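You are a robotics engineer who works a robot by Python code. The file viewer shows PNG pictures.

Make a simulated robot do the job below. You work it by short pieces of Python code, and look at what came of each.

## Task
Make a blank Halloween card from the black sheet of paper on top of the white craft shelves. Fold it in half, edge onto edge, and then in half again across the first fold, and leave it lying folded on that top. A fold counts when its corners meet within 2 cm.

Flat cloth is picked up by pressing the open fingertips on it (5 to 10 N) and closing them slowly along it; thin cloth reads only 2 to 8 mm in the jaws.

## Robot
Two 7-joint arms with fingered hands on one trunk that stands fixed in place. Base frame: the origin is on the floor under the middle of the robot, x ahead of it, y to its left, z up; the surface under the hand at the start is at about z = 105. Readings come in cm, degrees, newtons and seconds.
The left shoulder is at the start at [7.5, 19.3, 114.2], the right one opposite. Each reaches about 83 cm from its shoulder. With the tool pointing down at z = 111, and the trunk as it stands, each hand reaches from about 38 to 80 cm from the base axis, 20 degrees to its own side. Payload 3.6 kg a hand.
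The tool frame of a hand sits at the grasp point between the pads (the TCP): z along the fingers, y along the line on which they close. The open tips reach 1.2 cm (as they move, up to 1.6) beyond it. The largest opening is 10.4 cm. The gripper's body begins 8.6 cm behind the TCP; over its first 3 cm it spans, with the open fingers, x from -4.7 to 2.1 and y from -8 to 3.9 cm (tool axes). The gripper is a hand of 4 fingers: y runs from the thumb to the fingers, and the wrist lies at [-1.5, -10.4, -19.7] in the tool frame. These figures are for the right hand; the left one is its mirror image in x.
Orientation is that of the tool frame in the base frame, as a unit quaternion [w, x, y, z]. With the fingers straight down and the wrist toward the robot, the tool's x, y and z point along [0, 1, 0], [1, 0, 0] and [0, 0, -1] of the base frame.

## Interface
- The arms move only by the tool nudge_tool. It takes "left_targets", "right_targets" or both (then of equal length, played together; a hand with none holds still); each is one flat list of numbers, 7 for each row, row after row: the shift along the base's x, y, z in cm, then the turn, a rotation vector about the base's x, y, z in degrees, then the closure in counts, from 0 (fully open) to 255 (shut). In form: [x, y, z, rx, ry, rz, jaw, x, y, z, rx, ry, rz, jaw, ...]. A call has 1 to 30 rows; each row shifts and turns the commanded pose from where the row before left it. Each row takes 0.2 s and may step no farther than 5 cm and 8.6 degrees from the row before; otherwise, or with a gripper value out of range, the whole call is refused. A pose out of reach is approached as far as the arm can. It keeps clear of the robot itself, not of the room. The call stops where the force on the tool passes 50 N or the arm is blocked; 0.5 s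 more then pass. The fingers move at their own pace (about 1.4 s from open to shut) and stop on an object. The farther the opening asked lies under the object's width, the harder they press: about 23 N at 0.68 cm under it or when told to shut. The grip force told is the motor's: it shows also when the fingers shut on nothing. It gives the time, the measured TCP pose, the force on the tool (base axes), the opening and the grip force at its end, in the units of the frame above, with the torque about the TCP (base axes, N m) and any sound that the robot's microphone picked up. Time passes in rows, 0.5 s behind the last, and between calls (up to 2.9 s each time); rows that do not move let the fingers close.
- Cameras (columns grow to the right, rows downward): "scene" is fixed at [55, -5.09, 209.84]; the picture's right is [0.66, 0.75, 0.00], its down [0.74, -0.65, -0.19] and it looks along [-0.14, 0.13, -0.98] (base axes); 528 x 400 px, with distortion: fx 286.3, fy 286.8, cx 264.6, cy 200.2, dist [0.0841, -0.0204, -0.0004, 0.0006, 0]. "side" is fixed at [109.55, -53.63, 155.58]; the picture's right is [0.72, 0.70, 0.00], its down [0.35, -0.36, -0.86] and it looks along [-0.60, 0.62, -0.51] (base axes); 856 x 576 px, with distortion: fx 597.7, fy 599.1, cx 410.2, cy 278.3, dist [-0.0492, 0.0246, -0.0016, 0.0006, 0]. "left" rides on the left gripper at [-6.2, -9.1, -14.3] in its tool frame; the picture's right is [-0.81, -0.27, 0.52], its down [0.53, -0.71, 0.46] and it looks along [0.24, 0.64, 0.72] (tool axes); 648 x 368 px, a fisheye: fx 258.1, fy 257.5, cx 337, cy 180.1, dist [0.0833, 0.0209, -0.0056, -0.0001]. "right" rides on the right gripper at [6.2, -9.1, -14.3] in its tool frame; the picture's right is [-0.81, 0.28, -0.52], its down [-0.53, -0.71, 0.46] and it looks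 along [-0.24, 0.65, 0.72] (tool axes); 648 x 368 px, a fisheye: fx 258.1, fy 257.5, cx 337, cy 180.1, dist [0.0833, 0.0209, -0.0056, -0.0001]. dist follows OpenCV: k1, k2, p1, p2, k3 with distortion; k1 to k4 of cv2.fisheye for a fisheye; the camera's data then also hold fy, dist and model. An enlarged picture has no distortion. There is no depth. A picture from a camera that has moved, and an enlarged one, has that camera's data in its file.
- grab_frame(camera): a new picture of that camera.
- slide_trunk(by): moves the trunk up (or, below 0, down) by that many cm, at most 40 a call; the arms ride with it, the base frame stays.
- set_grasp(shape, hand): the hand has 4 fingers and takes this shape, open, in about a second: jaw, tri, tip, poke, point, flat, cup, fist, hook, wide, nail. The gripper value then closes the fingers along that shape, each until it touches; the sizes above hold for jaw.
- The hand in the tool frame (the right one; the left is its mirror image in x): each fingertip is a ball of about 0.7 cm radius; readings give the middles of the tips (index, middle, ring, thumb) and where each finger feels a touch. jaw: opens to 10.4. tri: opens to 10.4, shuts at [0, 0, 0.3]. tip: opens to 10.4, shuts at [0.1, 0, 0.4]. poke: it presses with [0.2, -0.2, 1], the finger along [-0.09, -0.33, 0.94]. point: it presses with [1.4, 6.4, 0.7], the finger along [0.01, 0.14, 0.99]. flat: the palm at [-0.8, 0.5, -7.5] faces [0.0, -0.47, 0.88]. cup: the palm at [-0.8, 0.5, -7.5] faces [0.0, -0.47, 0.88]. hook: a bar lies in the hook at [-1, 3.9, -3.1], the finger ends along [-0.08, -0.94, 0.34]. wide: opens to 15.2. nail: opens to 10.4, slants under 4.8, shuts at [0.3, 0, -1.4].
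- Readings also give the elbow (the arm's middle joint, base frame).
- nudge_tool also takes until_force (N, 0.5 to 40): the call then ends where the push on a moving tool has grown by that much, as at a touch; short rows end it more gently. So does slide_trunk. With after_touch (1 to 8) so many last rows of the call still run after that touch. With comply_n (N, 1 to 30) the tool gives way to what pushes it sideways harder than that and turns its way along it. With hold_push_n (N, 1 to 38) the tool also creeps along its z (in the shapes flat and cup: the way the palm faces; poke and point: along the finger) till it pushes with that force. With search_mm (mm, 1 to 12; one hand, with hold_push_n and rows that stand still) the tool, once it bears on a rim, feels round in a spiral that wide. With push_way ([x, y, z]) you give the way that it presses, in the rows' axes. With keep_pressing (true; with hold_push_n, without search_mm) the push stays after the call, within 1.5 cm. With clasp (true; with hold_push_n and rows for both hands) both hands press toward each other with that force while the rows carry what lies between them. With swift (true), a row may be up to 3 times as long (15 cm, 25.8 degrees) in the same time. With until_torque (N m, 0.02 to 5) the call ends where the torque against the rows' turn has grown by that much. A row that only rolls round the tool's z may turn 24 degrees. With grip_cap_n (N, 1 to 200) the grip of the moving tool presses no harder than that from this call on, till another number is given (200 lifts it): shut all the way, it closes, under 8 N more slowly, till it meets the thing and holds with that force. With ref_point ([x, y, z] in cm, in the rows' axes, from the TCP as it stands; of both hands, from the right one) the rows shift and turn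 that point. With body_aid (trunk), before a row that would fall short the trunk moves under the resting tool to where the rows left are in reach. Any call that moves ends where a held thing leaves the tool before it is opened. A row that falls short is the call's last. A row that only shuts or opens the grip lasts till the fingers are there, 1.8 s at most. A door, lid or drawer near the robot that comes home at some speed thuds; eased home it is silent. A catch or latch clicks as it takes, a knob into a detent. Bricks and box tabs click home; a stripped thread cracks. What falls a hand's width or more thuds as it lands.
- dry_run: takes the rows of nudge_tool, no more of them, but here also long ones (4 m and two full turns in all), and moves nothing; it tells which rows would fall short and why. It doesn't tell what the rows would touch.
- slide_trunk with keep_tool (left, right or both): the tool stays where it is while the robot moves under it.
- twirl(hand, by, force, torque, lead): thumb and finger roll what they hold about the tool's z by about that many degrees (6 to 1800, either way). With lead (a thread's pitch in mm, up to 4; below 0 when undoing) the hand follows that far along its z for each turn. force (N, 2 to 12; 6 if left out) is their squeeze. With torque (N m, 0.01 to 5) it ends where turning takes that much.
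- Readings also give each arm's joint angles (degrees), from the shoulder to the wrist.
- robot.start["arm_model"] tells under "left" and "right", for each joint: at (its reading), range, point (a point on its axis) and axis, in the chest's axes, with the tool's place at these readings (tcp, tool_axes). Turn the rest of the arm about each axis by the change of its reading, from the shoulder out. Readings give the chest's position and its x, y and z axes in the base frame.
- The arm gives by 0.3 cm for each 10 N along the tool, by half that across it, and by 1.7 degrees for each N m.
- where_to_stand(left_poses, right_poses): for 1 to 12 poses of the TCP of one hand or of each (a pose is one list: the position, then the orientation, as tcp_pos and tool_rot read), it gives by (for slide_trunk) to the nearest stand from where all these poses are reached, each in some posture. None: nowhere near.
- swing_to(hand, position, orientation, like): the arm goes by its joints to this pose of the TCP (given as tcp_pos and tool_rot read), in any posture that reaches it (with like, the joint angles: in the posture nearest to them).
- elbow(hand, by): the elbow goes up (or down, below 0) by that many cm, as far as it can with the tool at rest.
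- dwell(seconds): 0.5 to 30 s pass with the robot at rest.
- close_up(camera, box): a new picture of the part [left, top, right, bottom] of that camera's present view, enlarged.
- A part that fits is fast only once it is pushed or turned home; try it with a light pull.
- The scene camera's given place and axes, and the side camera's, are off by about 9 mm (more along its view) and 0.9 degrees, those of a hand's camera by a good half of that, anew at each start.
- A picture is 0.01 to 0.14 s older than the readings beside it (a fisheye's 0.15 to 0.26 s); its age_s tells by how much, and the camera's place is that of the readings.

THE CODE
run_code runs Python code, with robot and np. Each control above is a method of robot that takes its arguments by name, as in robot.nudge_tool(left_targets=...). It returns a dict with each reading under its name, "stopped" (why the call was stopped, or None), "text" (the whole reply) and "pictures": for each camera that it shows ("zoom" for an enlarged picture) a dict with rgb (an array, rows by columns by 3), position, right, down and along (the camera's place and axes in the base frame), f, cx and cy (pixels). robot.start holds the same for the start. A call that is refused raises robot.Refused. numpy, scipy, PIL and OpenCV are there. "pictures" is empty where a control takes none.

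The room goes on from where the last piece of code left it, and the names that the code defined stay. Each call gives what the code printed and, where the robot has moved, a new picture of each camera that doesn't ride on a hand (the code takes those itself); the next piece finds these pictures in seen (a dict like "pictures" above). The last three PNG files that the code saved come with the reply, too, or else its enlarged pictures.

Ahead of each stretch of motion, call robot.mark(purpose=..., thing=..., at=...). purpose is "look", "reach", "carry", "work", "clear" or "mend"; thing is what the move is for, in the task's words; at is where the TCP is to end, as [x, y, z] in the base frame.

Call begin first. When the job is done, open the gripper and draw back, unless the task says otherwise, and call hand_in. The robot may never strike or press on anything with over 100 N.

Request:
begin()

```text
The code runs in /workdir/runs/start0.
time: 0.0
left_tcp_pos: [33.08, 35.42, 125.64]
left_tool_rot: [0.001, 0.707, 0.707, 0.001]
left_contact_force: [-0.2, 0.8, -0.1]
left_ft_torque: [0.01, 0.02, -0.01]
left_finger_gap: 10.39
left_grip_force: 0.0
left_shape: jaw
left_fingertips: [[-0.53, 5.79, 0.29], [1.06, 5.89, 0.35], [2.79, 6.02, 0.0], [-0.02, -5.9, 0.2]]
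left_joint angles: [60.5, 112.8, 20.7, 110.8, 115.9, -93.8, 27.1]
left_elbow: [3.46, 47.68, 126.61]
right_tcp_pos: [47.98, 7.28, 121.51]
right_tool_rot: [0.0, 0.706, 0.708, 0.0]
right_contact_force: [-0.3, 0.1, -0.7]
right_ft_torque: [-0.03, 0.0, 0.0]
right_finger_gap: 10.36
right_grip_force: 0.0
right_shape: jaw
right_fingertips: [[0.58, 5.78, 0.35], [-1.19, 5.92, 0.39], [-2.8, 5.89, 0.01], [0.04, -5.84, 0.2]]
right_joint angles: [149.7, 8.0, -73.9, 87.2, -98.3, 104.5, -103.0]
right_elbow: [34.5, -20.99, 130.1]
trunk travel left (down, up): [-37.5, 16.1]
chest position: [5.81, 0.05, 115.1]
chest axes: [[0.8653, 0.0002, -0.5013], [-0.0002, 1.0, 0.0], [0.5013, 0.0001, 0.8653]]
at 0 s; pictures: scene, side
```

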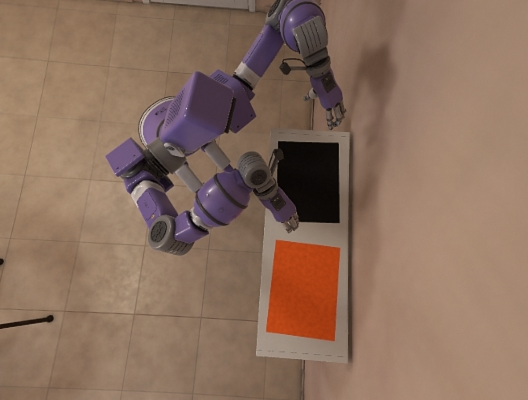

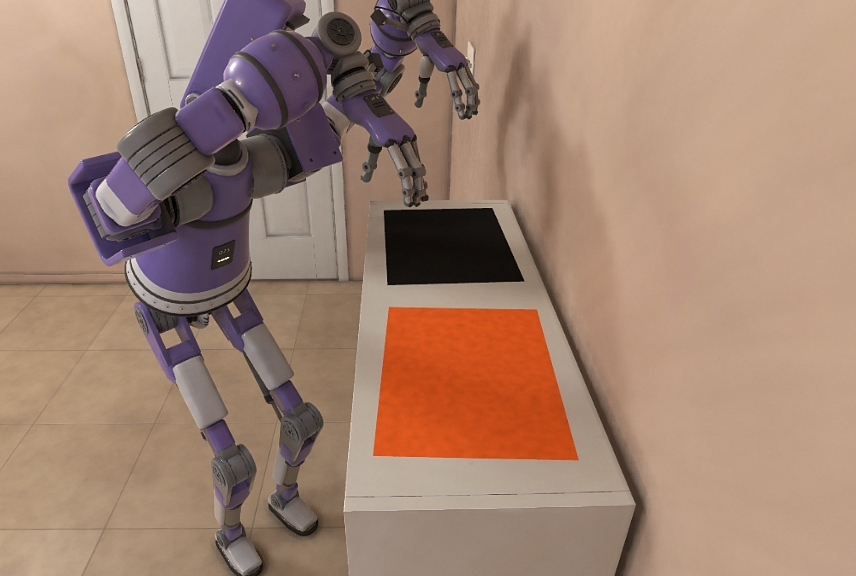

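```python
import numpy as np, cv2
from PIL import Image
print(robot.start.keys())
for k,v in robot.start['pictures'].items():
    print(k,{a:(b if a!='rgb' else b.shape) for a,b in v.items()})
print(robot.start['arm_model'])
z1=robot.close_up(camera='scene',box=[250,120,370,240])
z2=robot.close_up(camera='side',box=[350,180,560,320])
for z in (z1,z2):
    print({a:(b if a!='rgb' else b.shape) for a,b in z['pictures']['zoom'].items()})
```

```text
dict_keys(['stopped', 'text', 'time', 'left_tcp_pos', 'left_tool_rot', 'left_contact_force', 'left_ft_torque', 'left_finger_gap', 'left_grip_force', 'left_shape', 'left_fingertips', 'left_joint angles', 'left_elbow', 'right_tcp_pos', 'right_tool_rot', 'right_contact_force', 'right_ft_torque', 'right_finger_gap', 'right_grip_force', 'right_shape', 'right_fingertips', 'right_joint angles', 'right_elbow', 'trunk travel left (down, up)', 'chest position', 'chest axes', 'pictures', 'arm_model'])
scene {'position': array([ 55.  ,  -5.09, 209.84]), 'right': array([0.6601, 0.7512, 0.    ]), 'down': array([ 0.7376, -0.6481, -0.1896]), 'along': array([-0.1425,  0.1252, -0.9819]), 'f': 286.3, 'cx': 264.6, 'cy': 200.2, 'fy': 286.8, 'dist': array([ 0.0841, -0.0204, -0.0004,  0.0006,  0.    ]), 'model': 'radial', 'age_s': 0.024, 'rgb': (400, 528, 3)}
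right {'position': array([ 38.73,  13.59, 136.06]), 'right': array([ 0.2764, -0.8103,  0.5168]), 'down': array([-0.712 , -0.5338, -0.4563]), 'along': array([ 0.6456, -0.2418, -0.7245]), 'f': 258.1, 'cx': 337.0, 'cy': 180.1, 'fy': 257.5, 'dist': array([ 0.0833,  0.0209, -0.0056, -0.0001]), 'model': 'fisheye', 'age_s': 0.191, 'rgb': (368, 648, 3)}
left {'position': array([ 24.  ,  29.04, 139.95]), 'right': array([-0.2744, -0.8109, -0.5168]), 'down': array([-0.7142,  0.5318, -0.455 ]), 'along': array([ 0.6438,  0.2443, -0.7251]), 'f': 258.1, 'cx': 337.0, 'cy': 180.1, 'fy': 257.5, 'dist': array([ 0.0833,  0.0209, -0.0056, -0.0001]), 'model': 'fisheye', 'age_s': 0.216, 'rgb': (368, 648, 3)}
side {'position': array([109.55, -53.63, 155.58]), 'right': array([0.7166, 0.6975, 0.    ]), 'down': array([ 0.354 , -0.3636, -0.8617]), 'along': array([-0.601 ,  0.6174, -0.5075]), 'f': 597.7, 'cx': 410.2, 'cy': 278.3, 'fy': 599.1, 'dist': array([-0.0492,  0.0246, -0.0016,  0.0006,  0.    ]), 'model': 'radial', 'age_s': 0.04, 'rgb': (576, 856, 3)}
{'left': {'at': [60.54, 112.75, 20.68, 110.78, 115.92, -93.82, 27.13], 'range': [[-66.0, 170.0], [-23.0, 147.0], [-147.0, 147.0], [2.0, 144.0], [-164.0, 164.0], [-115.0, 115.0], [-172.0, 172.0]], 'point': [[2.0, 12.46, 0.0], [2.0, 19.26, 0.0], [-1.15, 27.89, 1.78], [-7.99, 47.63, 8.78], [-6.1, 45.82, 18.08], [-0.53, 36.91, 34.61], [4.54, 36.91, 32.47]], 'axis': [[0.0, -1.0, 0.0], [0.4919, 0.0, 0.8707], [0.3367, -0.9222, -0.1902], [0.9249, 0.3618, -0.1169], [-0.2846, 0.4549, -0.8438], [-0.1775, -0.89, -0.42], [-0.921, -0.0001, 0.3895]], 'slides': [False, False, False, False, False, False, False], 'tcp': [18.39, 35.41, 22.77], 'tool_axes': [[-0.0002, 1.0, 0.0], [0.8653, 0.0002, 0.5012], [0.5012, 0.0, -0.8653]]}, 'right': {'at': [149.7, 7.99, -73.88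, 87.16, -98.33, 104.55, -102.96], 'range': [[-66.0, 170.0], [-23.0, 147.0], [-147.0, 147.0], [2.0, 144.0], [-164.0, 164.0], [-115.0, 115.0], [-172.0, 172.0]], 'point': [[2.0, -12.46, 0.0], [2.0, -19.26, 0.0], [6.68, -20.56, 8.0], [17.08, -20.82, 27.42], [17.21, -12.67, 32.62], [14.32, 5.8, 38.44], [19.38, 5.8, 36.3]], 'axis': [[0.0, -1.0, 0.0], [0.8634, 0.0, -0.5045], [0.4996, -0.1389, 0.8551], [-0.8489, -0.275, 0.4513], [-0.1474, 0.9433, 0.2974], [-0.3792, 0.2238, -0.8979], [0.9213, 0.0003, -0.389]], 'slides': [False, False, False, False, False, False, False], 'tcp': [33.25, 7.31, 26.62], 'tool_axes': [[-0.0005, 1.0, -0.0003], [0.8651, 0.0005, 0.5017], [0.5017, 0.0, -0.8651]]}}
{'position': array([ 55.  ,  -5.09, 209.84]), 'right': array([0.6601, 0.7512, 0.    ]), 'down': array([ 0.7376, -0.6481, -0.1896]), 'along': array([-0.1425,  0.1252, -0.9819]), 'f': 959.2, 'cx': 113.9, 'cy': 266.2, 'age_s': 0.024, 'rgb': (399, 528, 3)}
{'position': array([109.55, -53.63, 155.58]), 'right': array([0.7166, 0.6975, 0.    ]), 'down': array([ 0.354 , -0.3636, -0.8617]), 'along': array([-0.601 ,  0.6174, -0.5075]), 'f': 2429.5, 'cx': 244.9, 'cy': 402.2, 'age_s': 0.04, 'rgb': (575, 856, 3)}
at 0 s; pictures: 002_zoom.png, 003_zoom.png
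```

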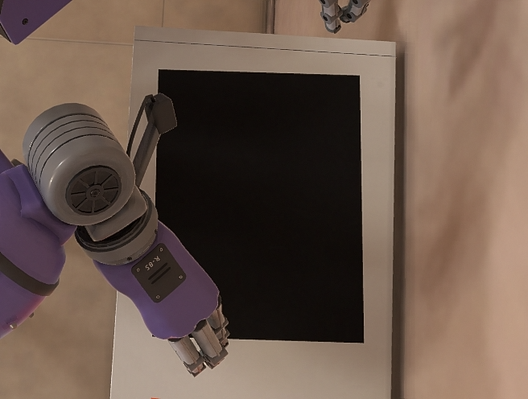

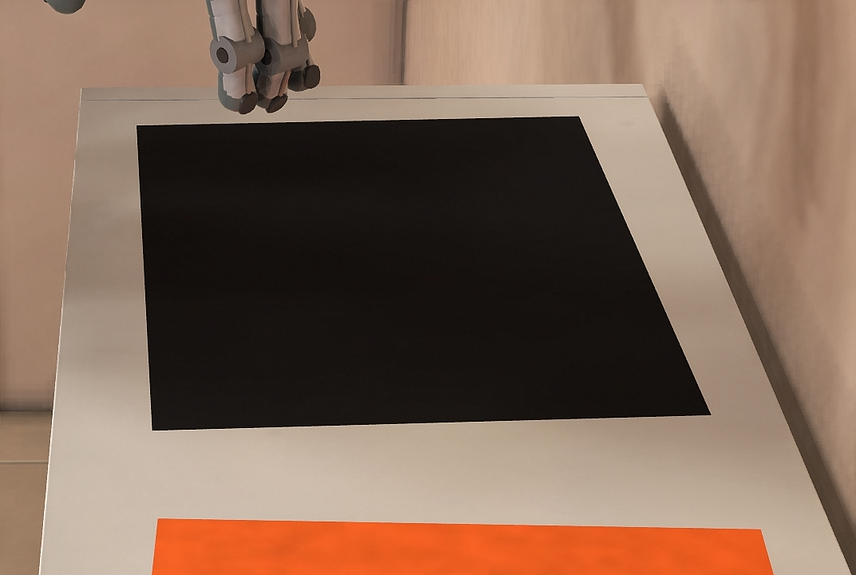

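```python
from scipy.spatial.transform import Rotation as Rot
def ray(p,u,v):
    f=p['f']; fy=p.get('fy',f)
    if 'dist' in p and p.get('dist') is not None:
        K=np.array([[f,0,p['cx']],[0,fy,p['cy']],[0,0,1]],float)
        pts=np.array([[[u,v]]],float)
        if p.get('model')=='fisheye':
            x,y=cv2.fisheye.undistortPoints(pts,K,np.array(p['dist'],float))[0,0]
        else:
            x,y=cv2.undistortPoints(pts,K,np.array(p['dist'],float))[0,0]
    else:
        x=(u-p['cx'])/f; y=(v-p['cy'])/fy
    d=x*np.array(p['right'])+y*np.array(p['down'])+np.array(p['along'])
    return np.array(p['position'],float), d/np.linalg.norm(d)
def onz(p,u,v,z):
    o,d=ray(p,u,v); return o+d*(z-o[2])/d[2]
def tri(*rs):
    A=np.zeros((3,3));b=np.zeros(3)
    for o,d in rs:
        M=np.eye(3)-np.outer(d,d);A+=M;b+=M@o
    X=np.linalg.solve(A,b)
    return X,[float(np.linalg.norm(np.cross(X-o,d))) for o,d in rs]
def proj(p,X):
    X=np.atleast_2d(np.array(X,float))-np.array(p['position'])
    c=np.stack([X@np.array(p['right']),X@np.array(p['down']),X@np.array(p['along'])],1)
    f=p['f']; fy=p.get('fy',f)
    K=np.array([[f,0,p['cx']],[0,fy,p['cy']],[0,0,1]],float)
    if p.get('dist') is not None:
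        if p.get('model')=='fisheye':
            return cv2.fisheye.projectPoints(c[None],np.zeros(3),np.zeros(3),K,np.array(p['dist'],float))[0][0]
        return cv2.projectPoints(c,np.zeros(3),np.zeros(3),K,np.array(p['dist'],float))[0][:,0]
    return np.stack([f*c[:,0]/c[:,2]+p['cx'],fy*c[:,1]/c[:,2]+p['cy']],1)
np.set_printoptions(precision=2,suppress=True,linewidth=160)
Z1=z1['pictures']['zoom'];Z2=z2['pictures']['zoom']
for a,b in [((158.5,69.5),(136.5,125)),((360,75),(579.5,116)),((364,342.5),(711,414.5)),((135,26),(81,88)),((396,41),(643,84))]:
    print(tri(ray(Z1,*a),ray(Z2,*b)), onz(Z1,*a,105), onz(Z2,*b,105))
print(onz(Z2,152,430,105))
S=robot.start['pictures']['scene'];D=robot.start['pictures']['side']
for a,b in [((276,239.5),(388,307)),((340,248),(537,309)),((335,341),(578,460)),((266.5,332),(373,456)),((256.5,356),(344.5,512)),((348,362),(635,505))]:
    print(tri(ray(S,*a),ray(D,*b)), onz(S,*a,105), onz(D,*b,105))
L=robot.grab_frame(camera='left')['pictures']['left'];Rr=robot.grab_frame(camera='right')['pictures']['right']
Image.fromarray(L['rgb']).resize((1296,736),Image.LANCZOS).save('l.png');Image.fromarray(Rr['rgb']).resize((1296,736),Image.LANCZOS).save('r.png')
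```

```text
(array([ 24.62,  27.08, 103.57]), [1.1227732136995219, 1.1227732136995172]) [ 25.75  27.49 105.  ] [ 26.31  23.97 105.  ]
(array([ 40.62,  44.25, 103.72]), [1.2317909930901616, 1.2317909930901667]) [ 41.66  44.56 105.  ] [ 41.77  40.59 105.  ]
(array([ 63.59,  22.82, 104.03]), [1.0135656923134255, 1.0135656923134153]) [ 64.28  23.25 105.  ] [ 63.92  20.42 105.  ]
(array([ 18.63,  28.67, 103.37]), [1.1552257653030737, 1.155225765303073]) [ 19.92  29.02 105.  ] [ 20.78  25.21 105.  ]
(array([ 40.31,  50.41, 103.61]), [1.2891478970501058, 1.2891478970501011]) [ 41.41  50.64 105.  ] [ 41.63  46.25 105.  ]
[ 48.51   3.72 105.  ]
(array([ 52.73,   1.14, 103.96]), [0.9904738332366415, 0.9904738332366332]) [ 53.4    1.82 105.  ] [ 53.27  -0.72 105.  ]
(array([ 70.09,  16.61, 104.33]), [0.9198022056670773, 0.9198022056670757]) [ 70.72  17.08 105.  ] [ 70.09  14.84 105.  ]
(array([ 90.78,  -6.11, 104.21]), [0.8019254819016197, 0.8019254819015883]) [ 91.19  -5.63 105.  ] [ 90.55  -7.5  105.  ]
(array([ 73.81, -21.82, 104.28]), [0.7842696664069829, 0.7842696664069778]) [ 74.19 -21.11 105.  ] [ 73.81 -22.85 105.  ]
(array([ 77.16, -29.06, 104.21]), [0.6626116568351502, 0.6626116568351383]) [ 77.4  -28.37 105.  ] [ 77.23 -29.93 105.  ]
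(array([ 98.18,  -7.19, 103.86]), [0.6848219857385316, 0.684821985738536]) [ 98.33  -6.8  105.  ] [ 97.96  -8.77 105.  ]
at 0 s; pictures: l.png, r.png
```

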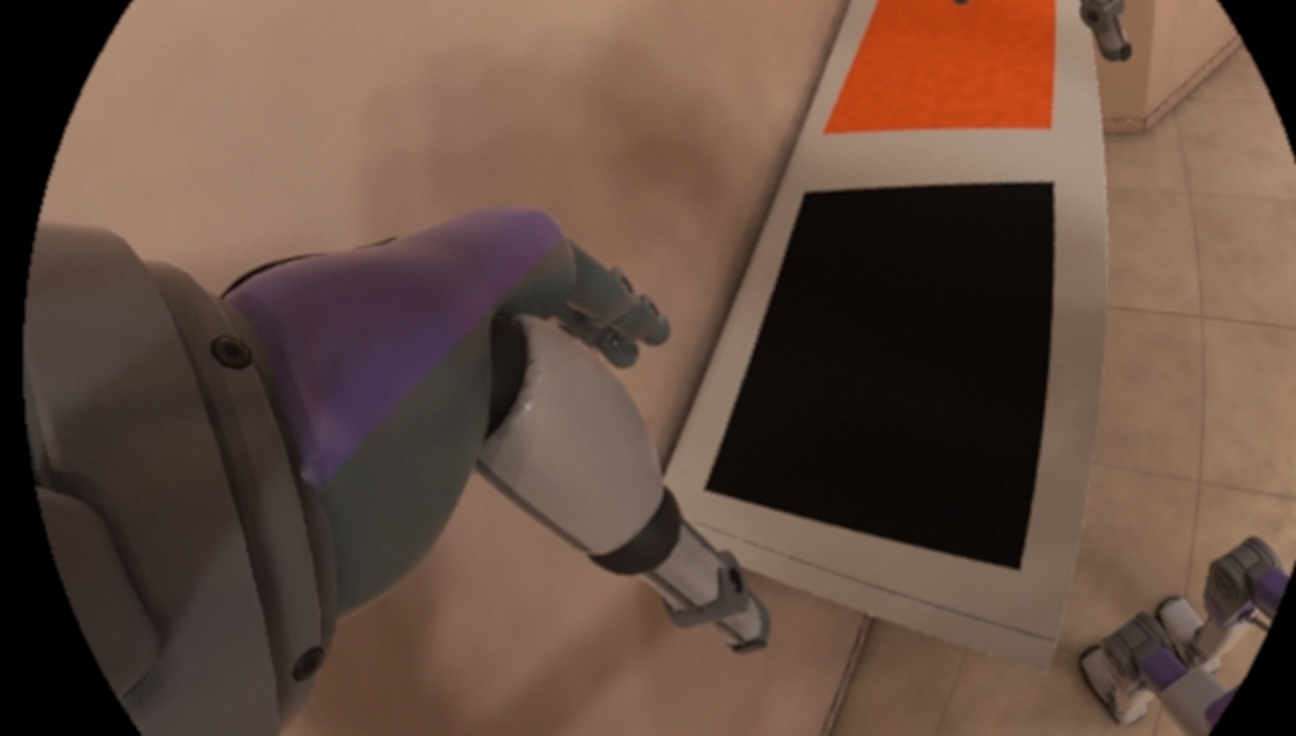

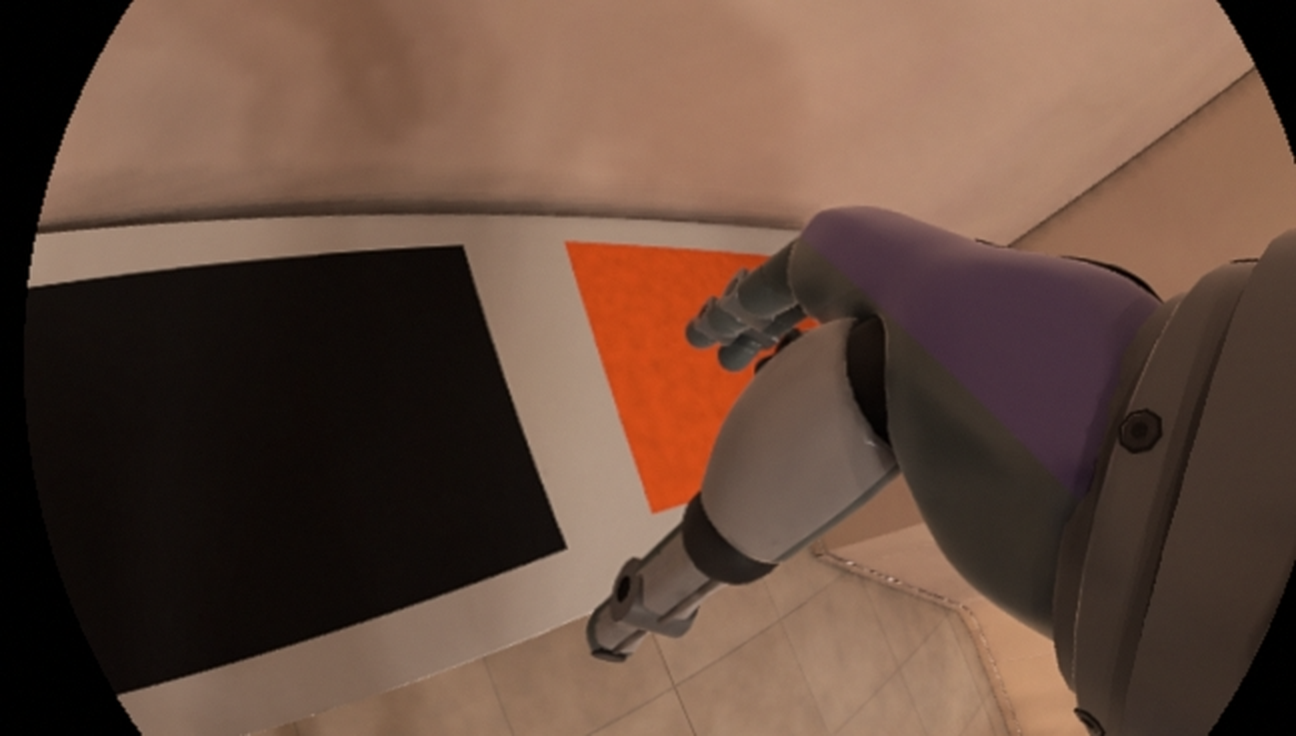

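```python
def subcorner(p,u,v,w=4):
    g=cv2.cvtColor(p['rgb'],cv2.COLOR_RGB2GRAY).astype(np.float32)
    c=np.array([[[u,v]]],np.float32)
    cv2.cornerSubPix(g,c,(w,w),(-1,-1),(3,40,0.01))
    return c[0,0]
hl={'A':(1021,569),'B':(706,488),'C':(805,192),'D':(1054,182),'oD':(1052,127),'oC':(823,133)}
hr={'C':(464,245),'D':(567,548),'oD':(652,513),'oC':(566,241)}
pl={k:subcorner(L,v[0]/2-.25,v[1]/2-.25) for k,v in hl.items()}
pr={k:subcorner(Rr,v[0]/2-.25,v[1]/2-.25) for k,v in hr.items()}
for k in pl:
    print(k,pl[k],onz(L,*pl[k],105),onz(L,*pl[k],104.5))
for k in pr:
    print(k,pr[k],onz(Rr,*pr[k],105),onz(Rr,*pr[k],104.5),tri(ray(L,*pl[k]),ray(Rr,*pr[k])))
for uv in [(1056,642),(1048,670),(1098,465),(1105,290),(1103,130),(665,480)]:
    print('edge',onz(L,uv[0]/2,uv[1]/2,105))
for uv in [(588,615),(450,667),(300,715),(400,214),(700,225),(100,226)]:
    print('edgeR',onz(Rr,uv[0]/2,uv[1]/2,105))
```

```text
A [509.48 284.45] [ 26.27  25.42 105.  ] [ 26.31  25.37 104.5 ]
B [351.69 244.28] [ 41.95  42.38 105.  ] [ 42.21  42.57 104.5 ]
C [401.87  96.01] [ 64.38  21.62 105.  ] [ 64.96  21.51 104.5 ]
D [526.32  90.8 ] [ 48.71   4.84 105.  ] [ 49.06   4.49 104.5 ]
oD [524.95  63.9 ] [ 53.69   0.29 105.  ] [ 54.12  -0.12 104.5 ]
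oC [410.95  66.53] [ 70.91  15.61 105.  ] [ 71.59  15.42 104.5 ]
C [230.81 122.12] [ 64.4   22.38 105.  ] [ 64.82  22.52 104.5 ] (array([ 63.19,  21.93, 106.23]), [0.1660199497799081, 0.16601994977992324])
D [283.2  273.63] [ 48.41   5.35 105.  ] [ 48.57   5.22 104.5 ] (array([ 48.05,   5.58, 106.  ]), [0.065694578109361, 0.0656945781093444])
oD [325.67 256.46] [ 53.35   0.71 105.  ] [ 53.59   0.51 104.5 ] (array([ 52.88,   1.11, 105.98]), [0.02087853521030708, 0.020878535210308437])
oC [281.77 120.45] [ 70.84  16.26 105.  ] [ 71.35  16.31 104.5 ] (array([ 69.41,  16.11, 106.24]), [0.10758877421194583, 0.10758877421193934])
edge [ 21.59  25.7  105.  ]
edge [ 20.43  26.85 105.  ]
edge [ 29.02  17.87 105.  ]
edge [ 38.42   9.24 105.  ]
edge [ 50.2  -2.7 105. ]
edge [ 44.39  45.34 105.  ]
edgeR [ 45.14   2.44 105.  ]
edgeR [ 39.16   8.73 105.  ]
edgeR [ 33.64  14.51 105.  ]
edgeR [ 63.57  27.54 105.  ]
edgeR [ 84.57   6.   105.  ]
edgeR [ 49.14  42.23 105.  ]
at 0 s; pictures: none, as the robot has not moved
```

```python
ang=np.radians(-42.7)
U=np.array([np.cos(ang),np.sin(ang),0]);V=np.array([-np.sin(ang),np.cos(ang),0]);UP=np.array([0,0,1.])
A0=np.array([26.15,25.7,0])
def W(u,v,z): return A0+u*U+v*V+z*UP
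def uvz(X):
    X=np.array(X,float)-A0; return np.stack([X@U,X@V,X@UP],-1)
for n,p,uv in [('far wall floor',D,(200,279)),('far wall floor',D,(345,280)),('far wall floor',S,(200,9)),('side wall floor',S,(303,390)),('side wall floor',S,(311,110)),('side wall floor',L,(435,310)),('side wall floor',L,(416,364))]:
    print(n,uvz(onz(p,*uv,0)))
for k in pl: print(k,uvz(onz(L,*pl[k],105)))
for k in pr: print(k,uvz(onz(Rr,*pr[k],105)))
for uv in [(1056,642),(1048,670),(900,620),(760,580),(1098,465),(1105,290),(1103,130),(665,480),(750,285)]:
    print('edge',uvz(onz(L,uv[0]/2,uv[1]/2,105)))
for uv in [(158.5,69.5),(360,75),(364,342.5),(135,26),(396,41),(392,390),(112,390)]:
    print('sc',uvz(onz(Z1,*uv,105)))
AM=robot.start['arm_model']
def fk(side,q,cp,ca):
    m=AM[side]; R=np.eye(3); t=np.zeros(3); pts=[]; axs=[]
    for i in range(7):
        p=np.array(m['point'][i]); a=np.array(m['axis'][i]); a=a/np.linalg.norm(a)
        pts.append(R@p+t); axs.append(R@a)
        Ri=Rot.from_rotvec(a*np.radians(q[i]-m['at'][i])).as_matrix()
        t=t+R@(p-Ri@p); R=R@Ri
    C=np.array(ca).T; cp=np.array(cp)
    return C@(R@np.array(m['tcp'])+t)+cp, C@R@np.array(m['tool_axes']).T, np.array(pts)@C.T+cp, np.array(axs)@C.T
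st=robot.start
for s in ('left','right'):
    p,R,pts,ax=fk(s,st[s+'_joint angles'],st['chest position'],st['chest axes']); print(p,R,pts,sep='\n')
def quat(R):
    q=Rot.from_matrix(R).as_quat(); return [q[3],q[0],q[1],q[2]]
def mat(q): return Rot.from_quat([q[1],q[2],q[3],q[0]]).as_matrix()
def RL(th):
    t=np.radians(th); z=np.cos(t)*U-np.sin(t)*UP; y=np.sin(t)*U+np.cos(t)*UP
    return np.stack([np.cross(y,z),y,z],1)
def Rdown(yaw,pitch=0):
    a=np.radians(yaw); h=np.array([np.cos(a),np.sin(a),0]); t=np.radians(90+pitch)
    z=np.cos(t)*h-np.sin(t)*UP; y=np.sin(t)*h+np.cos(t)*UP
    return np.stack([np.cross(y,z),y,z],1)
lp=[list(W(-7.3,11.4,105.5))+quat(RL(30)),list(W(5,11.4,118))+quat(RL(90)),list(W(19,11.4,106.5))+quat(RL(140))]
rp=[list(W(32,-5.5,104))+quat(Rdown(90)),list(W(23,-5.5,104))+quat(Rdown(90)),list(W(23,-3,110))+quat(Rdown(90))]
print(robot.where_to_stand(left_poses=lp)['text'])
print(robot.where_to_stand(right_poses=rp)['text'])
```

```text
far wall floor [-153.65  -95.74    0.  ]
far wall floor [-148.74  -20.94    0.  ]
far wall floor [-157.2   -61.22    0.  ]
side wall floor [125.16  23.64   0.  ]
side wall floor [-71.38  30.64   0.  ]
side wall floor [-8.67 28.42  0.  ]
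side wall floor [-37.39  28.81   0.  ]
A [  0.28  -0.12 105.  ]
B [  0.3   22.97 105.  ]
C [ 30.87  22.93 105.  ]
D [ 30.73  -0.03 105.  ]
oD [ 37.47   0.   105.  ]
oC [ 39.74  22.94 105.  ]
C [ 30.36  23.5  105.  ]
D [ 30.16   0.14 105.  ]
oD [ 36.94   0.09 105.  ]
oC [ 39.24  23.37 105.  ]
edge [ -3.35  -3.1  105.  ]
edge [ -4.98  -3.03 105.  ]
edge [ -4.5    6.04 105.  ]
edge [ -4.87  15.95 105.  ]
edge [  7.42  -3.81 105.  ]
edge [ 20.18  -3.77 105.  ]
edge [ 36.93  -4.55 105.  ]
edge [  0.08  26.8  105.  ]
edge [ 19.46  25.42 105.  ]
sc [ -1.5    1.05 105.  ]
sc [ -1.4   24.38 105.  ]
sc [ 29.69  24.06 105.  ]
sc [ -6.83  -1.79 105.  ]
sc [ -5.7   28.68 105.  ]
sc [ 34.79  26.97 105.  ]
sc [ 35.53  -3.43 105.  ]
[ 33.14  35.46 125.58]
[[-0.  1. -0.]
 [ 1.  0.  0.]
 [ 0. -0. -1.]]
[[  7.54  12.51 114.1 ]
 [  7.54  19.31 114.1 ]
 [  5.7   27.94 117.22]
 [  3.28  47.67 126.73]
 [  9.59  45.85 133.82]
 [ 22.7   36.93 145.32]
 [ 26.01  36.94 140.92]]
[ 47.91   7.38 121.45]
[[-0.  1.  0.]
 [ 1.  0. -0.]
 [-0.  0. -1.]]
[[  7.54 -12.41 114.1 ]
 [  7.54 -19.21 114.1 ]
 [ 15.6  -20.51 118.67]
 [ 34.34 -20.77 130.26]
 [ 37.05 -12.62 134.69]
 [ 37.46   5.86 141.17]
 [ 40.77   5.86 136.78]]
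by: 0.0
by: 0.0
at 0 s; pictures: scene, side
```

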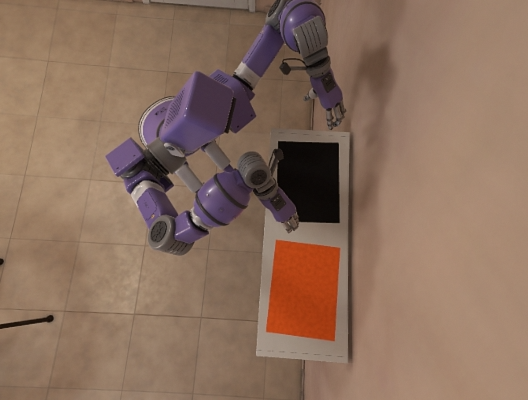

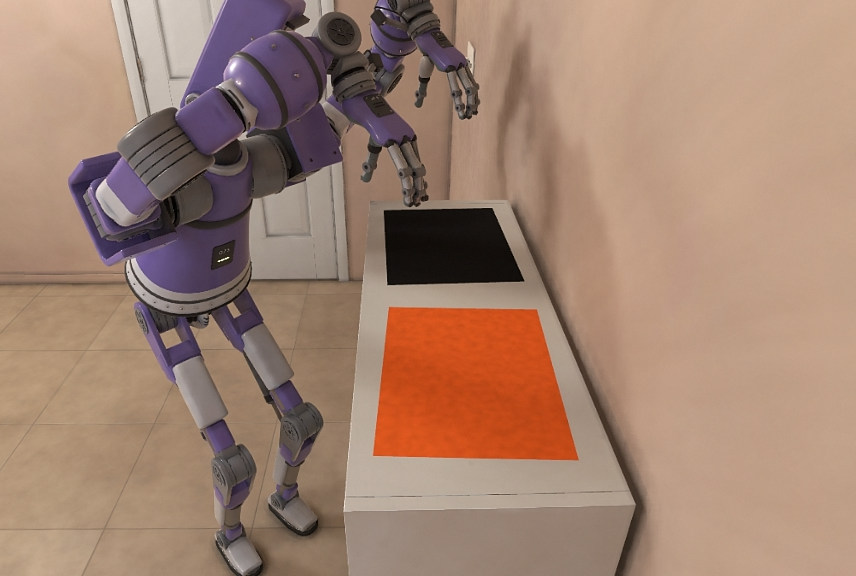

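```python
from scipy.spatial.transform import Slerp
last=robot.start
def pose(side,r=None):
    r=r or last
    return np.array(r[side+'_tcp_pos'],float), mat(r[side+'_tool_rot'])
def rows_from(p0,R0,wps):
    rows=[]
    for p,R,j in wps:
        rows.append(list(np.array(p)-p0)+list(np.degrees(Rot.from_matrix(R@R0.T).as_rotvec()))+[j])
        p0=np.array(p);R0=R
    return rows
def flat(rows): return [float(x) for r in rows for x in r]
p0,R0=pose('left')
wps=[(W(-12,11.4,116),RL(60),0),(W(-7.3,11.4,105.5),RL(30),0),(W(-4,11.4,113),RL(55),0),(W(5,11.4,118),RL(90),0),(W(14,11.4,114),RL(120),0),(W(19,11.4,106.5),RL(140),0),(W(19,11.4,106.5),RL(150),0)]
r=robot.dry_run(left_targets=flat(rows_from(p0,R0,wps)));print(r)
p0,R0=pose('right')
wps=[(W(32,-5.5,108),Rdown(90),0),(W(32,-5.5,104),Rdown(90),0),(W(23,-5.5,104),Rdown(90),0),(W(23,-3,110),Rdown(90),0)]
r=robot.dry_run(right_targets=flat(rows_from(p0,R0,wps)));print(r['text'])
```

```text
{'stopped': None, 'text': 'every row is in reach\nleft fingertips at the last pose, as now bent (base frame): [[49.4, 19.0, 101.3], [50.5, 20.2, 101.2], [52.0, 21.2, 101.3], [45.6, 23.3, 111.5]]', 'every row is in reach': '', 'left fingertips at the last pose, as now bent (base frame)': [[49.4, 19.0, 101.3], [50.5, 20.2, 101.2], [52.0, 21.2, 101.3], [45.6, 23.3, 111.5]], 'pictures': {}}
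right hand would fall short: row 1, 2, 3, 4 (row 1: joint 7 at its end (1 is at the shoulder); short by 3.5 cm and 20.0 degrees; another posture of the arm reaches the last pose; with body_aid the robot looks for a place from which the rows are in reach)
right fingertips at the last pose, as now bent (base frame): [[40.4, 13.7, 109.7], [42.1, 13.8, 109.6], [43.8, 13.8, 110.0], [40.9, 2.0, 109.8]]
at 0 s; pictures: scene, side
```

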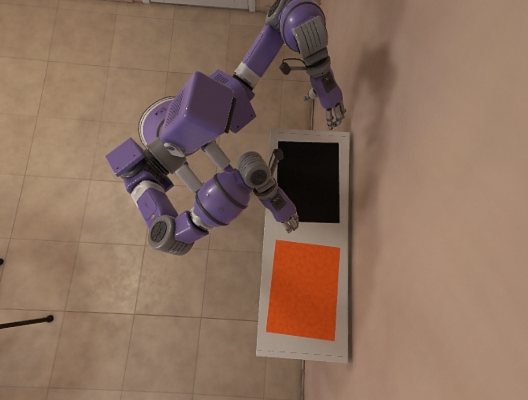

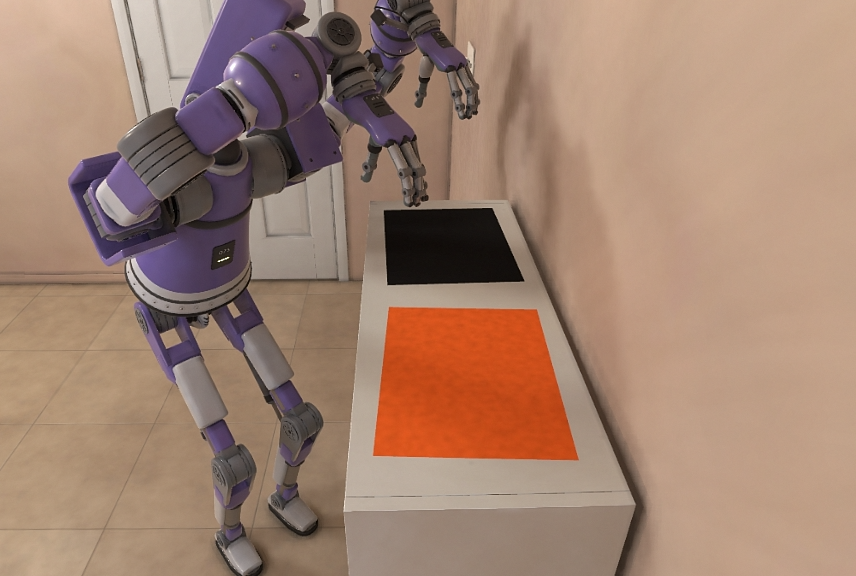

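```python
from scipy.optimize import least_squares
def ik(side,p,R,q0,cp=None,ca=None,w=0.003):
    cp=last['chest position'] if cp is None else cp; ca=last['chest axes'] if ca is None else ca
    rg=np.array(AM[side]['range'])
    def f(q):
        pp,RR,_,_=fk(side,q,cp,ca)
        return np.r_[pp-p,30*Rot.from_matrix(RR@R.T).as_rotvec(),w*(q-q0)]
    s=least_squares(f,np.clip(q0,rg[:,0]+3.1,rg[:,1]-3.1),bounds=(rg[:,0]+3,rg[:,1]-3))
    return s.x,np.linalg.norm(s.fun[:6])
qr=np.array(last['right_joint angles'])
for yaw in (0,20,35,47,60,75,90):
    a=np.radians(yaw);h=np.array([np.cos(a),np.sin(a),0])
    for tipu in (25,16):
        p=W(tipu,2,104)-11*h
        q,e=ik('right',p,Rdown(yaw),qr)
        pts=fk('right',q,last['chest position'],last['chest axes'])[2]
        p0,R0=pose('right')
        t=robot.dry_run(right_targets=flat(rows_from(p0,R0,[(p,Rdown(yaw),0)])))['text'].split('\n')[0]
        print(yaw,tipu,q.round(0),round(e,2),'elbow',pts[3],'wrist',pts[5],t[:170])
```

```text
0 25 [ 138.    2.  -82.  123. -102.  106.  -62.] 0.0 elbow [ 37.09 -17.3  124.34] wrist [ 24.43   8.71 123.72] every row is in reach
0 16 [144. -14. -81. 116. -96. 106. -52.] 0.0 elbow [ 34.35  -8.78 126.53] wrist [ 17.82  14.82 123.72] every row is in reach
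20 25 [ 134.   16.  -79.  133. -107.   96.  -85.] 0.0 elbow [ 37.3  -25.21 121.86] wrist [ 26.24   1.47 123.72] every row is in reach
20 16 [ 138.   -1.  -79.  130. -104.  100.  -70.] 0.0 elbow [ 36.91 -15.63 124.42] wrist [ 19.63   7.57 123.72] every row is in reach
35 25 [ 129.   28.  -76.  135. -107.   86. -106.] 0.0 elbow [ 36.02 -31.12 119.5 ] wrist [ 29.17  -3.32 123.72] every row is in reach
35 16 [ 134.   10.  -77.  135. -107.   92.  -89.] 0.0 elbow [ 37.75 -21.79 122.03] wrist [ 22.56   2.79 123.72] every row is in reach
47 25 [ 126.   35.  -74.  133. -103.   78. -126.] 0.0 elbow [ 34.56 -34.7  117.6 ] wrist [ 32.35  -6.49 123.72] every row is in reach
47 16 [ 129.   19.  -75.  136. -106.   84. -107.] 0.0 elbow [ 37.46 -26.57 119.83] wrist [ 25.74  -0.39 123.72] every row is in reach
60 25 [ 121.   39.  -70.  127.  -95.   73. -150.] 0.0 elbow [ 33.53 -36.66 115.37] wrist [ 36.46  -9.11 123.72] every row is in reach
60 16 [ 125.   26.  -73.  133. -101.   77. -130.] 0.0 elbow [ 36.62 -30.42 117.38] wrist [ 29.85  -3.   123.72] every row is in reach
75 25 [ 114.   37.  -64.  120.  -90.   76. -169.] 2.22 elbow [ 34.   -35.95 112.8 ] wrist [ 39.8   -9.85 123.86] right hand would fall short: row 1 (row 1: joint 7 at its end (1 is at the shoulder); short by 0.7 cm and 3.0 degrees; another posture of the arm reaches the last pose; w
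75 16 [ 118.   29.  -68.  126.  -93.   74. -157.] 0.0 elbow [ 36.1  -32.11 114.22] wrist [ 35.17  -4.78 123.72] every row is in reach
90 25 [ 121.   35.  -72.  122.  -90.   71. -169.] 9.72 elbow [ 34.59 -34.97 115.48] wrist [ 38.25  -7.47 123.72] right hand would fall short: row 1 (row 1: joint 7 at its end (1 is at the shoulder); short by 4.5 cm and 21.0 degrees; another posture of the arm reaches the last pose; 
90 16 [ 115.   26.  -64.  122.  -90.   77. -169.] 4.21 elbow [ 36.72 -30.54 112.63] wrist [ 36.7   -3.93 124.02] right hand would fall short: row 1 (row 1: joint 7 at its end (1 is at the shoulder); short by 1.9 cm and 9.0 degrees; another posture of the arm reaches the last pose; w
at 0 s; pictures: scene, side
```

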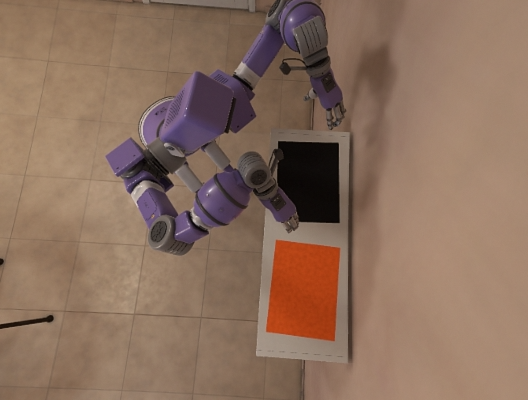

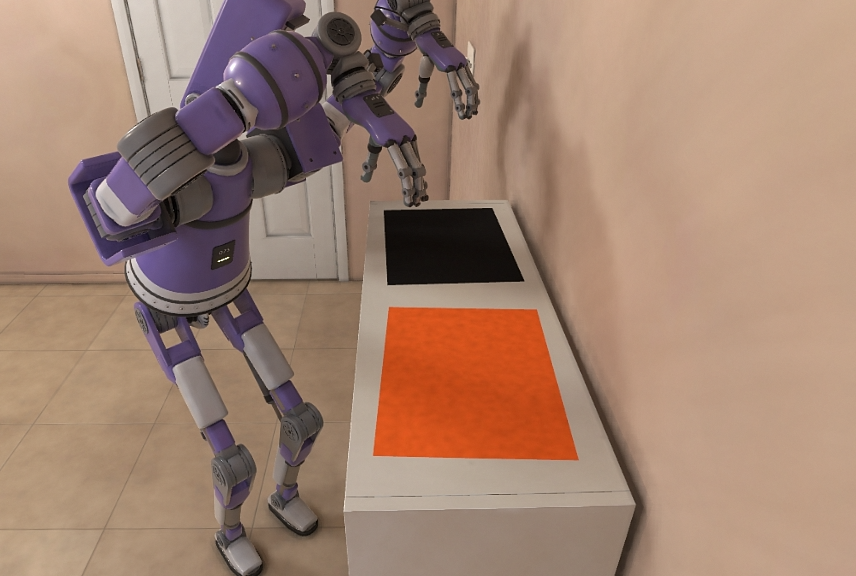

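```python
from scipy.interpolate import CubicSpline, PchipInterpolator
from scipy.spatial.transform import RotationSpline
def spline_rows(side,wps,n,j0=None,ease=True,start=None):
    p0,R0=start if start is not None else pose(side)
    P=[p0]+[np.array(w[0],float) for w in wps]; Rs=[R0]+[w[1] for w in wps]
    J=[wps[0][2] if j0 is None else j0]+[w[2] for w in wps]
    d=[0]
    for i in range(1,len(P)):
        d.append(d[-1]+max(np.linalg.norm(P[i]-P[i-1])/5,np.degrees(Rot.from_matrix(Rs[i]@Rs[i-1].T).magnitude())/8.6,1e-3))
    d=np.array(d)/d[-1]
    s=np.linspace(0,1,n+1)
    if ease: s=0.6*s+0.4*(1-np.cos(np.pi*s))/2
    s=np.clip(s,0,1)
    ps=PchipInterpolator(d,np.array(P))(s); rs=Slerp(d,Rot.from_matrix(Rs))(s).as_matrix(); js=np.interp(s,d,J)
    rows=rows_from(ps[0],rs[0],[(ps[i],rs[i],int(round(js[i]))) for i in range(1,n+1)])
    a=np.array(rows); mx=(np.linalg.norm(a[:,:3],axis=1).max(),np.linalg.norm(a[:,3:6],axis=1).max())
    assert mx[0]<=5 and mx[1]<=8.6,mx
    return rows
def show(r,sides=('left','right')):
    global last
    last={**last,**r}
    print('t',r.get('time'),'stopped',r['stopped'])
    for s in sides:
        p,R=pose(s); tips=np.array(last[s+'_fingertips'])@R.T+p
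        print(s,'tcp uvz',uvz(p),'F',last[s+'_contact_force'],'T',last[s+'_ft_torque'],'gap',last[s+'_finger_gap'],'grip',last[s+'_grip_force'],'q',last[s+'_joint angles'],'elbow',uvz(last[s+'_elbow']))
        print('   tips',uvz(tips).round(2).tolist())
    known=('time','left_tcp','left_tool','left_contact','left_ft','left_finger_gap','left_grip','left_shape','left_fingertips','left_joint','left_elbow','right_tcp','right_tool','right_contact','right_ft','right_finger_gap','right_grip','right_shape','right_fingertips','right_joint','right_elbow','chest axes','trunk travel')
    for l in r['text'].split('\n'):
        if not l.startswith(known): print('  |',l)
robot.mark(purpose='reach',thing='black sheet of paper',at=[float(x) for x in W(24,-8.3,104)])
r=robot.set_grasp(shape='flat',hand='right');show(r)
print(r['right_fingertips'])
```

```text
t 0.9 stopped None
left tcp uvz [ -1.48  11.84 125.63] F [0.3, 0.4, 1.2] T [0.03, 0.0, 0.03] gap 10.39 grip 0.0 q [60.5, 112.7, 20.7, 110.8, 115.9, -93.8, 27.1] elbow [-31.58   0.77 126.61]
   tips [[3.13, 15.38, 125.36], [2.13, 16.62, 125.3], [1.05, 17.98, 125.65], [-5.81, 7.83, 125.41]]
right tcp uvz [ 28.53   1.27 121.51] F [0.0, -0.1, -0.4] T [0.0, 0.0, -0.01] gap 0.0 grip 0.2 q [149.7, 8.0, -73.9, 87.1, -98.3, 104.5, -103.0] elbow [ 37.8  -28.65 130.1 ]
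   tips [[34.61, 8.46, 123.75], [36.95, 7.52, 123.29], [37.62, 5.36, 123.63], [29.0, 8.28, 125.89]]
  | chest position: [5.81, 0.05, 115.1]
[[1.14, 9.35, -2.24], [-1.14, 10.42, -1.78], [-3.18, 9.44, -2.12], [4.82, 5.11, -4.38]]
at 1 s; pictures: scene, side
```

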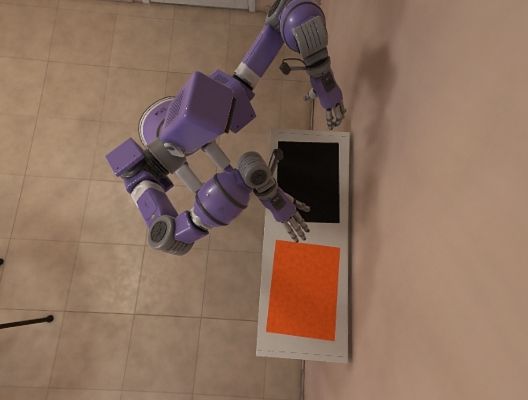

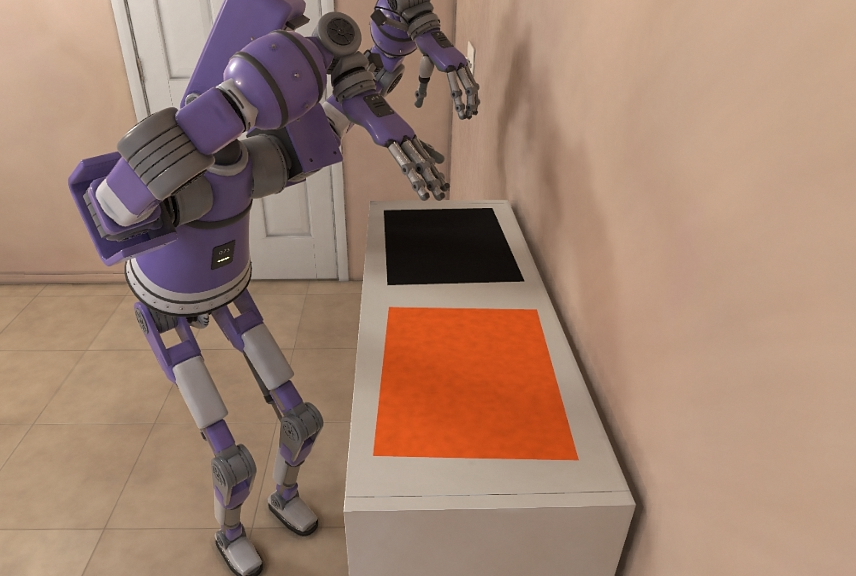

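```python
TIPF=np.array([-1.14,10.42,-1.78])
def Rflat(yaw,pitch,roll=0):
    R=Rdown(yaw,pitch); a=np.radians(yaw);h=np.array([np.cos(a),np.sin(a),0])
    return Rot.from_rotvec(h*np.radians(roll)).as_matrix()@R
tipsF=np.array(last['right_fingertips'])
for yaw,pitch,roll in [(52,-12,2),(52,-6,6),(58,-12,2),(52,0,9)]:
    R=Rflat(yaw,pitch,roll)
    print(yaw,pitch,roll,'tips',(uvz((tipsF-TIPF)@R.T+A0)).round(2).tolist())
    wps=[(W(24,2.6,108)-R@TIPF,R,0),(W(24,2.6,105.6)-R@TIPF,R,0),(W(15.2,2.6,105.6)-R@TIPF,R,0),(W(15.2,-3,108)-R@TIPF,R,0),(W(15.2,-3,113)-R@TIPF,R,0),(W(15.2,5,105.6)-R@TIPF,R,0)]
    p0,R0=pose('right')
    print(robot.dry_run(right_targets=flat(rows_from(p0,R0,wps)))['text'].split('\n')[0])
    q=qr
    for w in wps:
        q,e=ik('right',w[0],w[1],q); pts=fk('right',q,last['chest position'],last['chest axes'])[2]
        print('  ',q.round(0),round(e,2),uvz(pts[3]),uvz(pts[5]))
ql=np.array(last['left_joint angles'])
for w in [(W(-12,11.4,116),RL(60),0),(W(-7.3,11.4,105.5),RL(30),0),(W(-4,11.4,113),RL(55),0),(W(5,11.4,118),RL(90),0),(W(14,11.4,114),RL(120),0),(W(20,11.4,106.5),RL(150),0)]:
    ql,e=ik('left',w[0],w[1],ql); pts=fk('left',ql,last['chest position'],last['chest axes'])[2]
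    print('L',ql.round(0),round(e,2),uvz(pts[3]),uvz(pts[5]))
```

```text
52 -12 2 tips [[-2.17, -1.32, 0.31], [0.0, 0.0, 0.0], [2.12, -0.86, 0.06], [-5.42, -6.2, 1.65]]
right hand would fall short: row 4, 5, 6 (row 4: joint 4 at its end (1 is at the shoulder); short by 5.4 cm and 0.0 degrees; another posture of the arm reaches the last pose; with body_aid the robot looks for a place from which the rows are in reach)
   [ 122.   39.  -75.  138. -114.   66. -126.] 0.0 [ 47.68 -40.69 115.77] [ 26.8  -21.39 121.19]
   [ 119.   39.  -78.  139. -119.   65. -125.] 0.0 [ 47.74 -40.83 114.18] [ 26.8  -21.39 118.79]
   [ 120.   21.  -77.  141. -125.   79. -109.] 0.76 [ 44.6  -31.21 114.63] [ 18.08 -20.52 119.11]
   [ 116.   18.  -62.  141. -112.   91. -114.] 4.59 [ 44.08 -30.27 113.18] [ 18.46 -21.95 123.77]
   [ 118.   15.  -51.  141. -105.   99. -113.] 2.71 [ 43.36 -29.04 114.64] [ 18.2  -24.22 128.11]
   [ 106.   15.  -68.  138. -130.   88. -118.] 0.0 [ 42.77 -29.26 107.9 ] [ 18.   -18.99 118.79]
52 -6 6 tips [[-2.13, -1.29, 0.58], [0.0, 0.0, 0.0], [2.13, -0.84, 0.02], [-5.24, -6.0, 2.64]]
right hand would fall short: row 4, 5, 6 (row 4: the arm would meet the robot's body; short by 3.4 cm and 0.0 degrees; another posture of the arm reaches the last pose; with body_aid the robot looks for a place from which the rows are in reach)
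   [ 122.   37.  -70.  132. -103.   70. -130.] 0.0 [ 47.48 -39.59 115.8 ] [ 27.85 -19.79 123.54]
   [ 119.   37.  -73.  134. -107.   69. -130.] 0.0 [ 47.57 -39.84 114.33] [ 27.85 -19.79 121.14]
   [ 122.   22.  -75.  138. -114.   77. -110.] 0.0 [ 44.84 -31.79 115.8 ] [ 19.05 -19.79 121.14]
   [ 121.   22.  -63.  141. -103.   86. -112.] 2.56 [ 45.09 -32.31 115.89] [ 19.4  -22.57 124.99]
   [ 125.   22.  -55.  141.  -96.   89. -110.] 0.53 [ 44.96 -32.67 118.53] [ 19.11 -24.84 128.91]
   [ 116.   17.  -71.  133. -116.   81. -115.] 0.0 [ 43.83 -29.85 112.87] [ 19.05 -17.39 121.14]
58 -12 2 tips [[-2.02, -1.54, 0.31], [0.0, 0.0, 0.0], [2.2, -0.63, 0.06], [-4.74, -6.73, 1.65]]
right hand would fall short: row 4, 5, 6 (row 4: joint 4 at its end (1 is at the shoulder); short by 4.6 cm and 0.0 degrees; another posture of the arm reaches the last pose; with body_aid the robot looks for a place from which the rows are in reach)
   [ 120.   42.  -74.  135. -108.   62. -138.] 0.0 [ 47.91 -42.19 114.84] [ 29.29 -20.97 121.19]
   [ 117.   42.  -76.  136. -112.   60. -137.] 0.0 [ 47.94 -42.43 113.36] [ 29.3  -20.97 118.79]
   [ 118.   26.  -76.  141. -122.   72. -118.] 0.21 [ 45.82 -33.86 113.73] [ 20.54 -20.73 118.87]
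   [ 114.   25.  -61.  141. -108.   83. -124.] 4.01 [ 45.72 -33.74 112.46] [ 21.51 -22.18 123.29]
   [ 117.   22.  -51.  141. -102.   90. -122.] 2.21 [ 45.25 -32.55 114.3 ] [ 20.95 -24.3  127.69]
   [ 106.   20.  -67.  137. -125.   81. -127.] 0.0 [ 43.98 -31.41 107.79] [ 20.49 -18.57 118.79]
52 0 9 tips [[-2.08, -1.25, 0.81], [0.0, 0.0, 0.0], [2.14, -0.81, 0.02], [-5.03, -5.74, 3.5]]
right hand would fall short: row 4, 5 (row 4: the arm would meet the robot's body; short by 0.9 cm and 0.0 degrees; another posture of the arm reaches the last pose; with body_aid the robot looks for a place from which the rows are in reach)
   [ 121.   34.  -67.  126.  -94.   76. -134.] 0.0 [ 47.14 -38.08 115.77] [ 28.87 -17.93 125.67]
   [ 118.   34.  -69.  128.  -98.   74. -134.] 0.0 [ 47.27 -38.42 114.35] [ 28.87 -17.94 123.26]
   [ 122.   21.  -71.  133. -104.   78. -115.] 0.0 [ 44.64 -31.42 116.06] [ 20.07 -17.94 123.26]
   [ 125.   26.  -64.  141.  -95.   82. -111.] 0.39 [ 45.66 -34.05 117.75] [ 20.13 -23.11 125.88]
   [ 130.   25.  -58.  136.  -87.   84. -112.] 0.0 [ 45.14 -34.12 120.81] [ 20.07 -23.54 130.66]
   [ 122.   18.  -72.  128. -105.   78. -118.] 0.0 [ 43.94 -30.11 115.83] [ 20.07 -15.54 123.26]
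L [  26.   59.   83.  109.  124. -112.  -17.] 0.0 [-29.07   3.03 100.72] [-30.9   12.9  127.87]
L [  34.   23.   80.  115.  121. -106.  -35.] 0.0 [-17.67  -4.67  86.67] [-29.6   12.9  106.33]
L [  33.   50.   69.  121.  116. -101.  -16.] 0.0 [-25.35   2.74  96.11] [-23.87  12.9  123.17]
L [ 15.  98.  58. 112. 121. -88.  -6.] 0.0 [-27.7    7.36 120.07] [ -5.44  12.9  137.73]
L [ -6. 132.  55.  96. 124. -89.  -4.] 0.0 [-13.36   8.46 131.45] [ 14.82  12.9  136.3 ]
L [ -40.  144.   79.   83.  107. -112.    4.] 3.92 [ -1.51  11.71 122.93] [ 27.31  12.79 125.45]
at 1 s; pictures: scene, side
```

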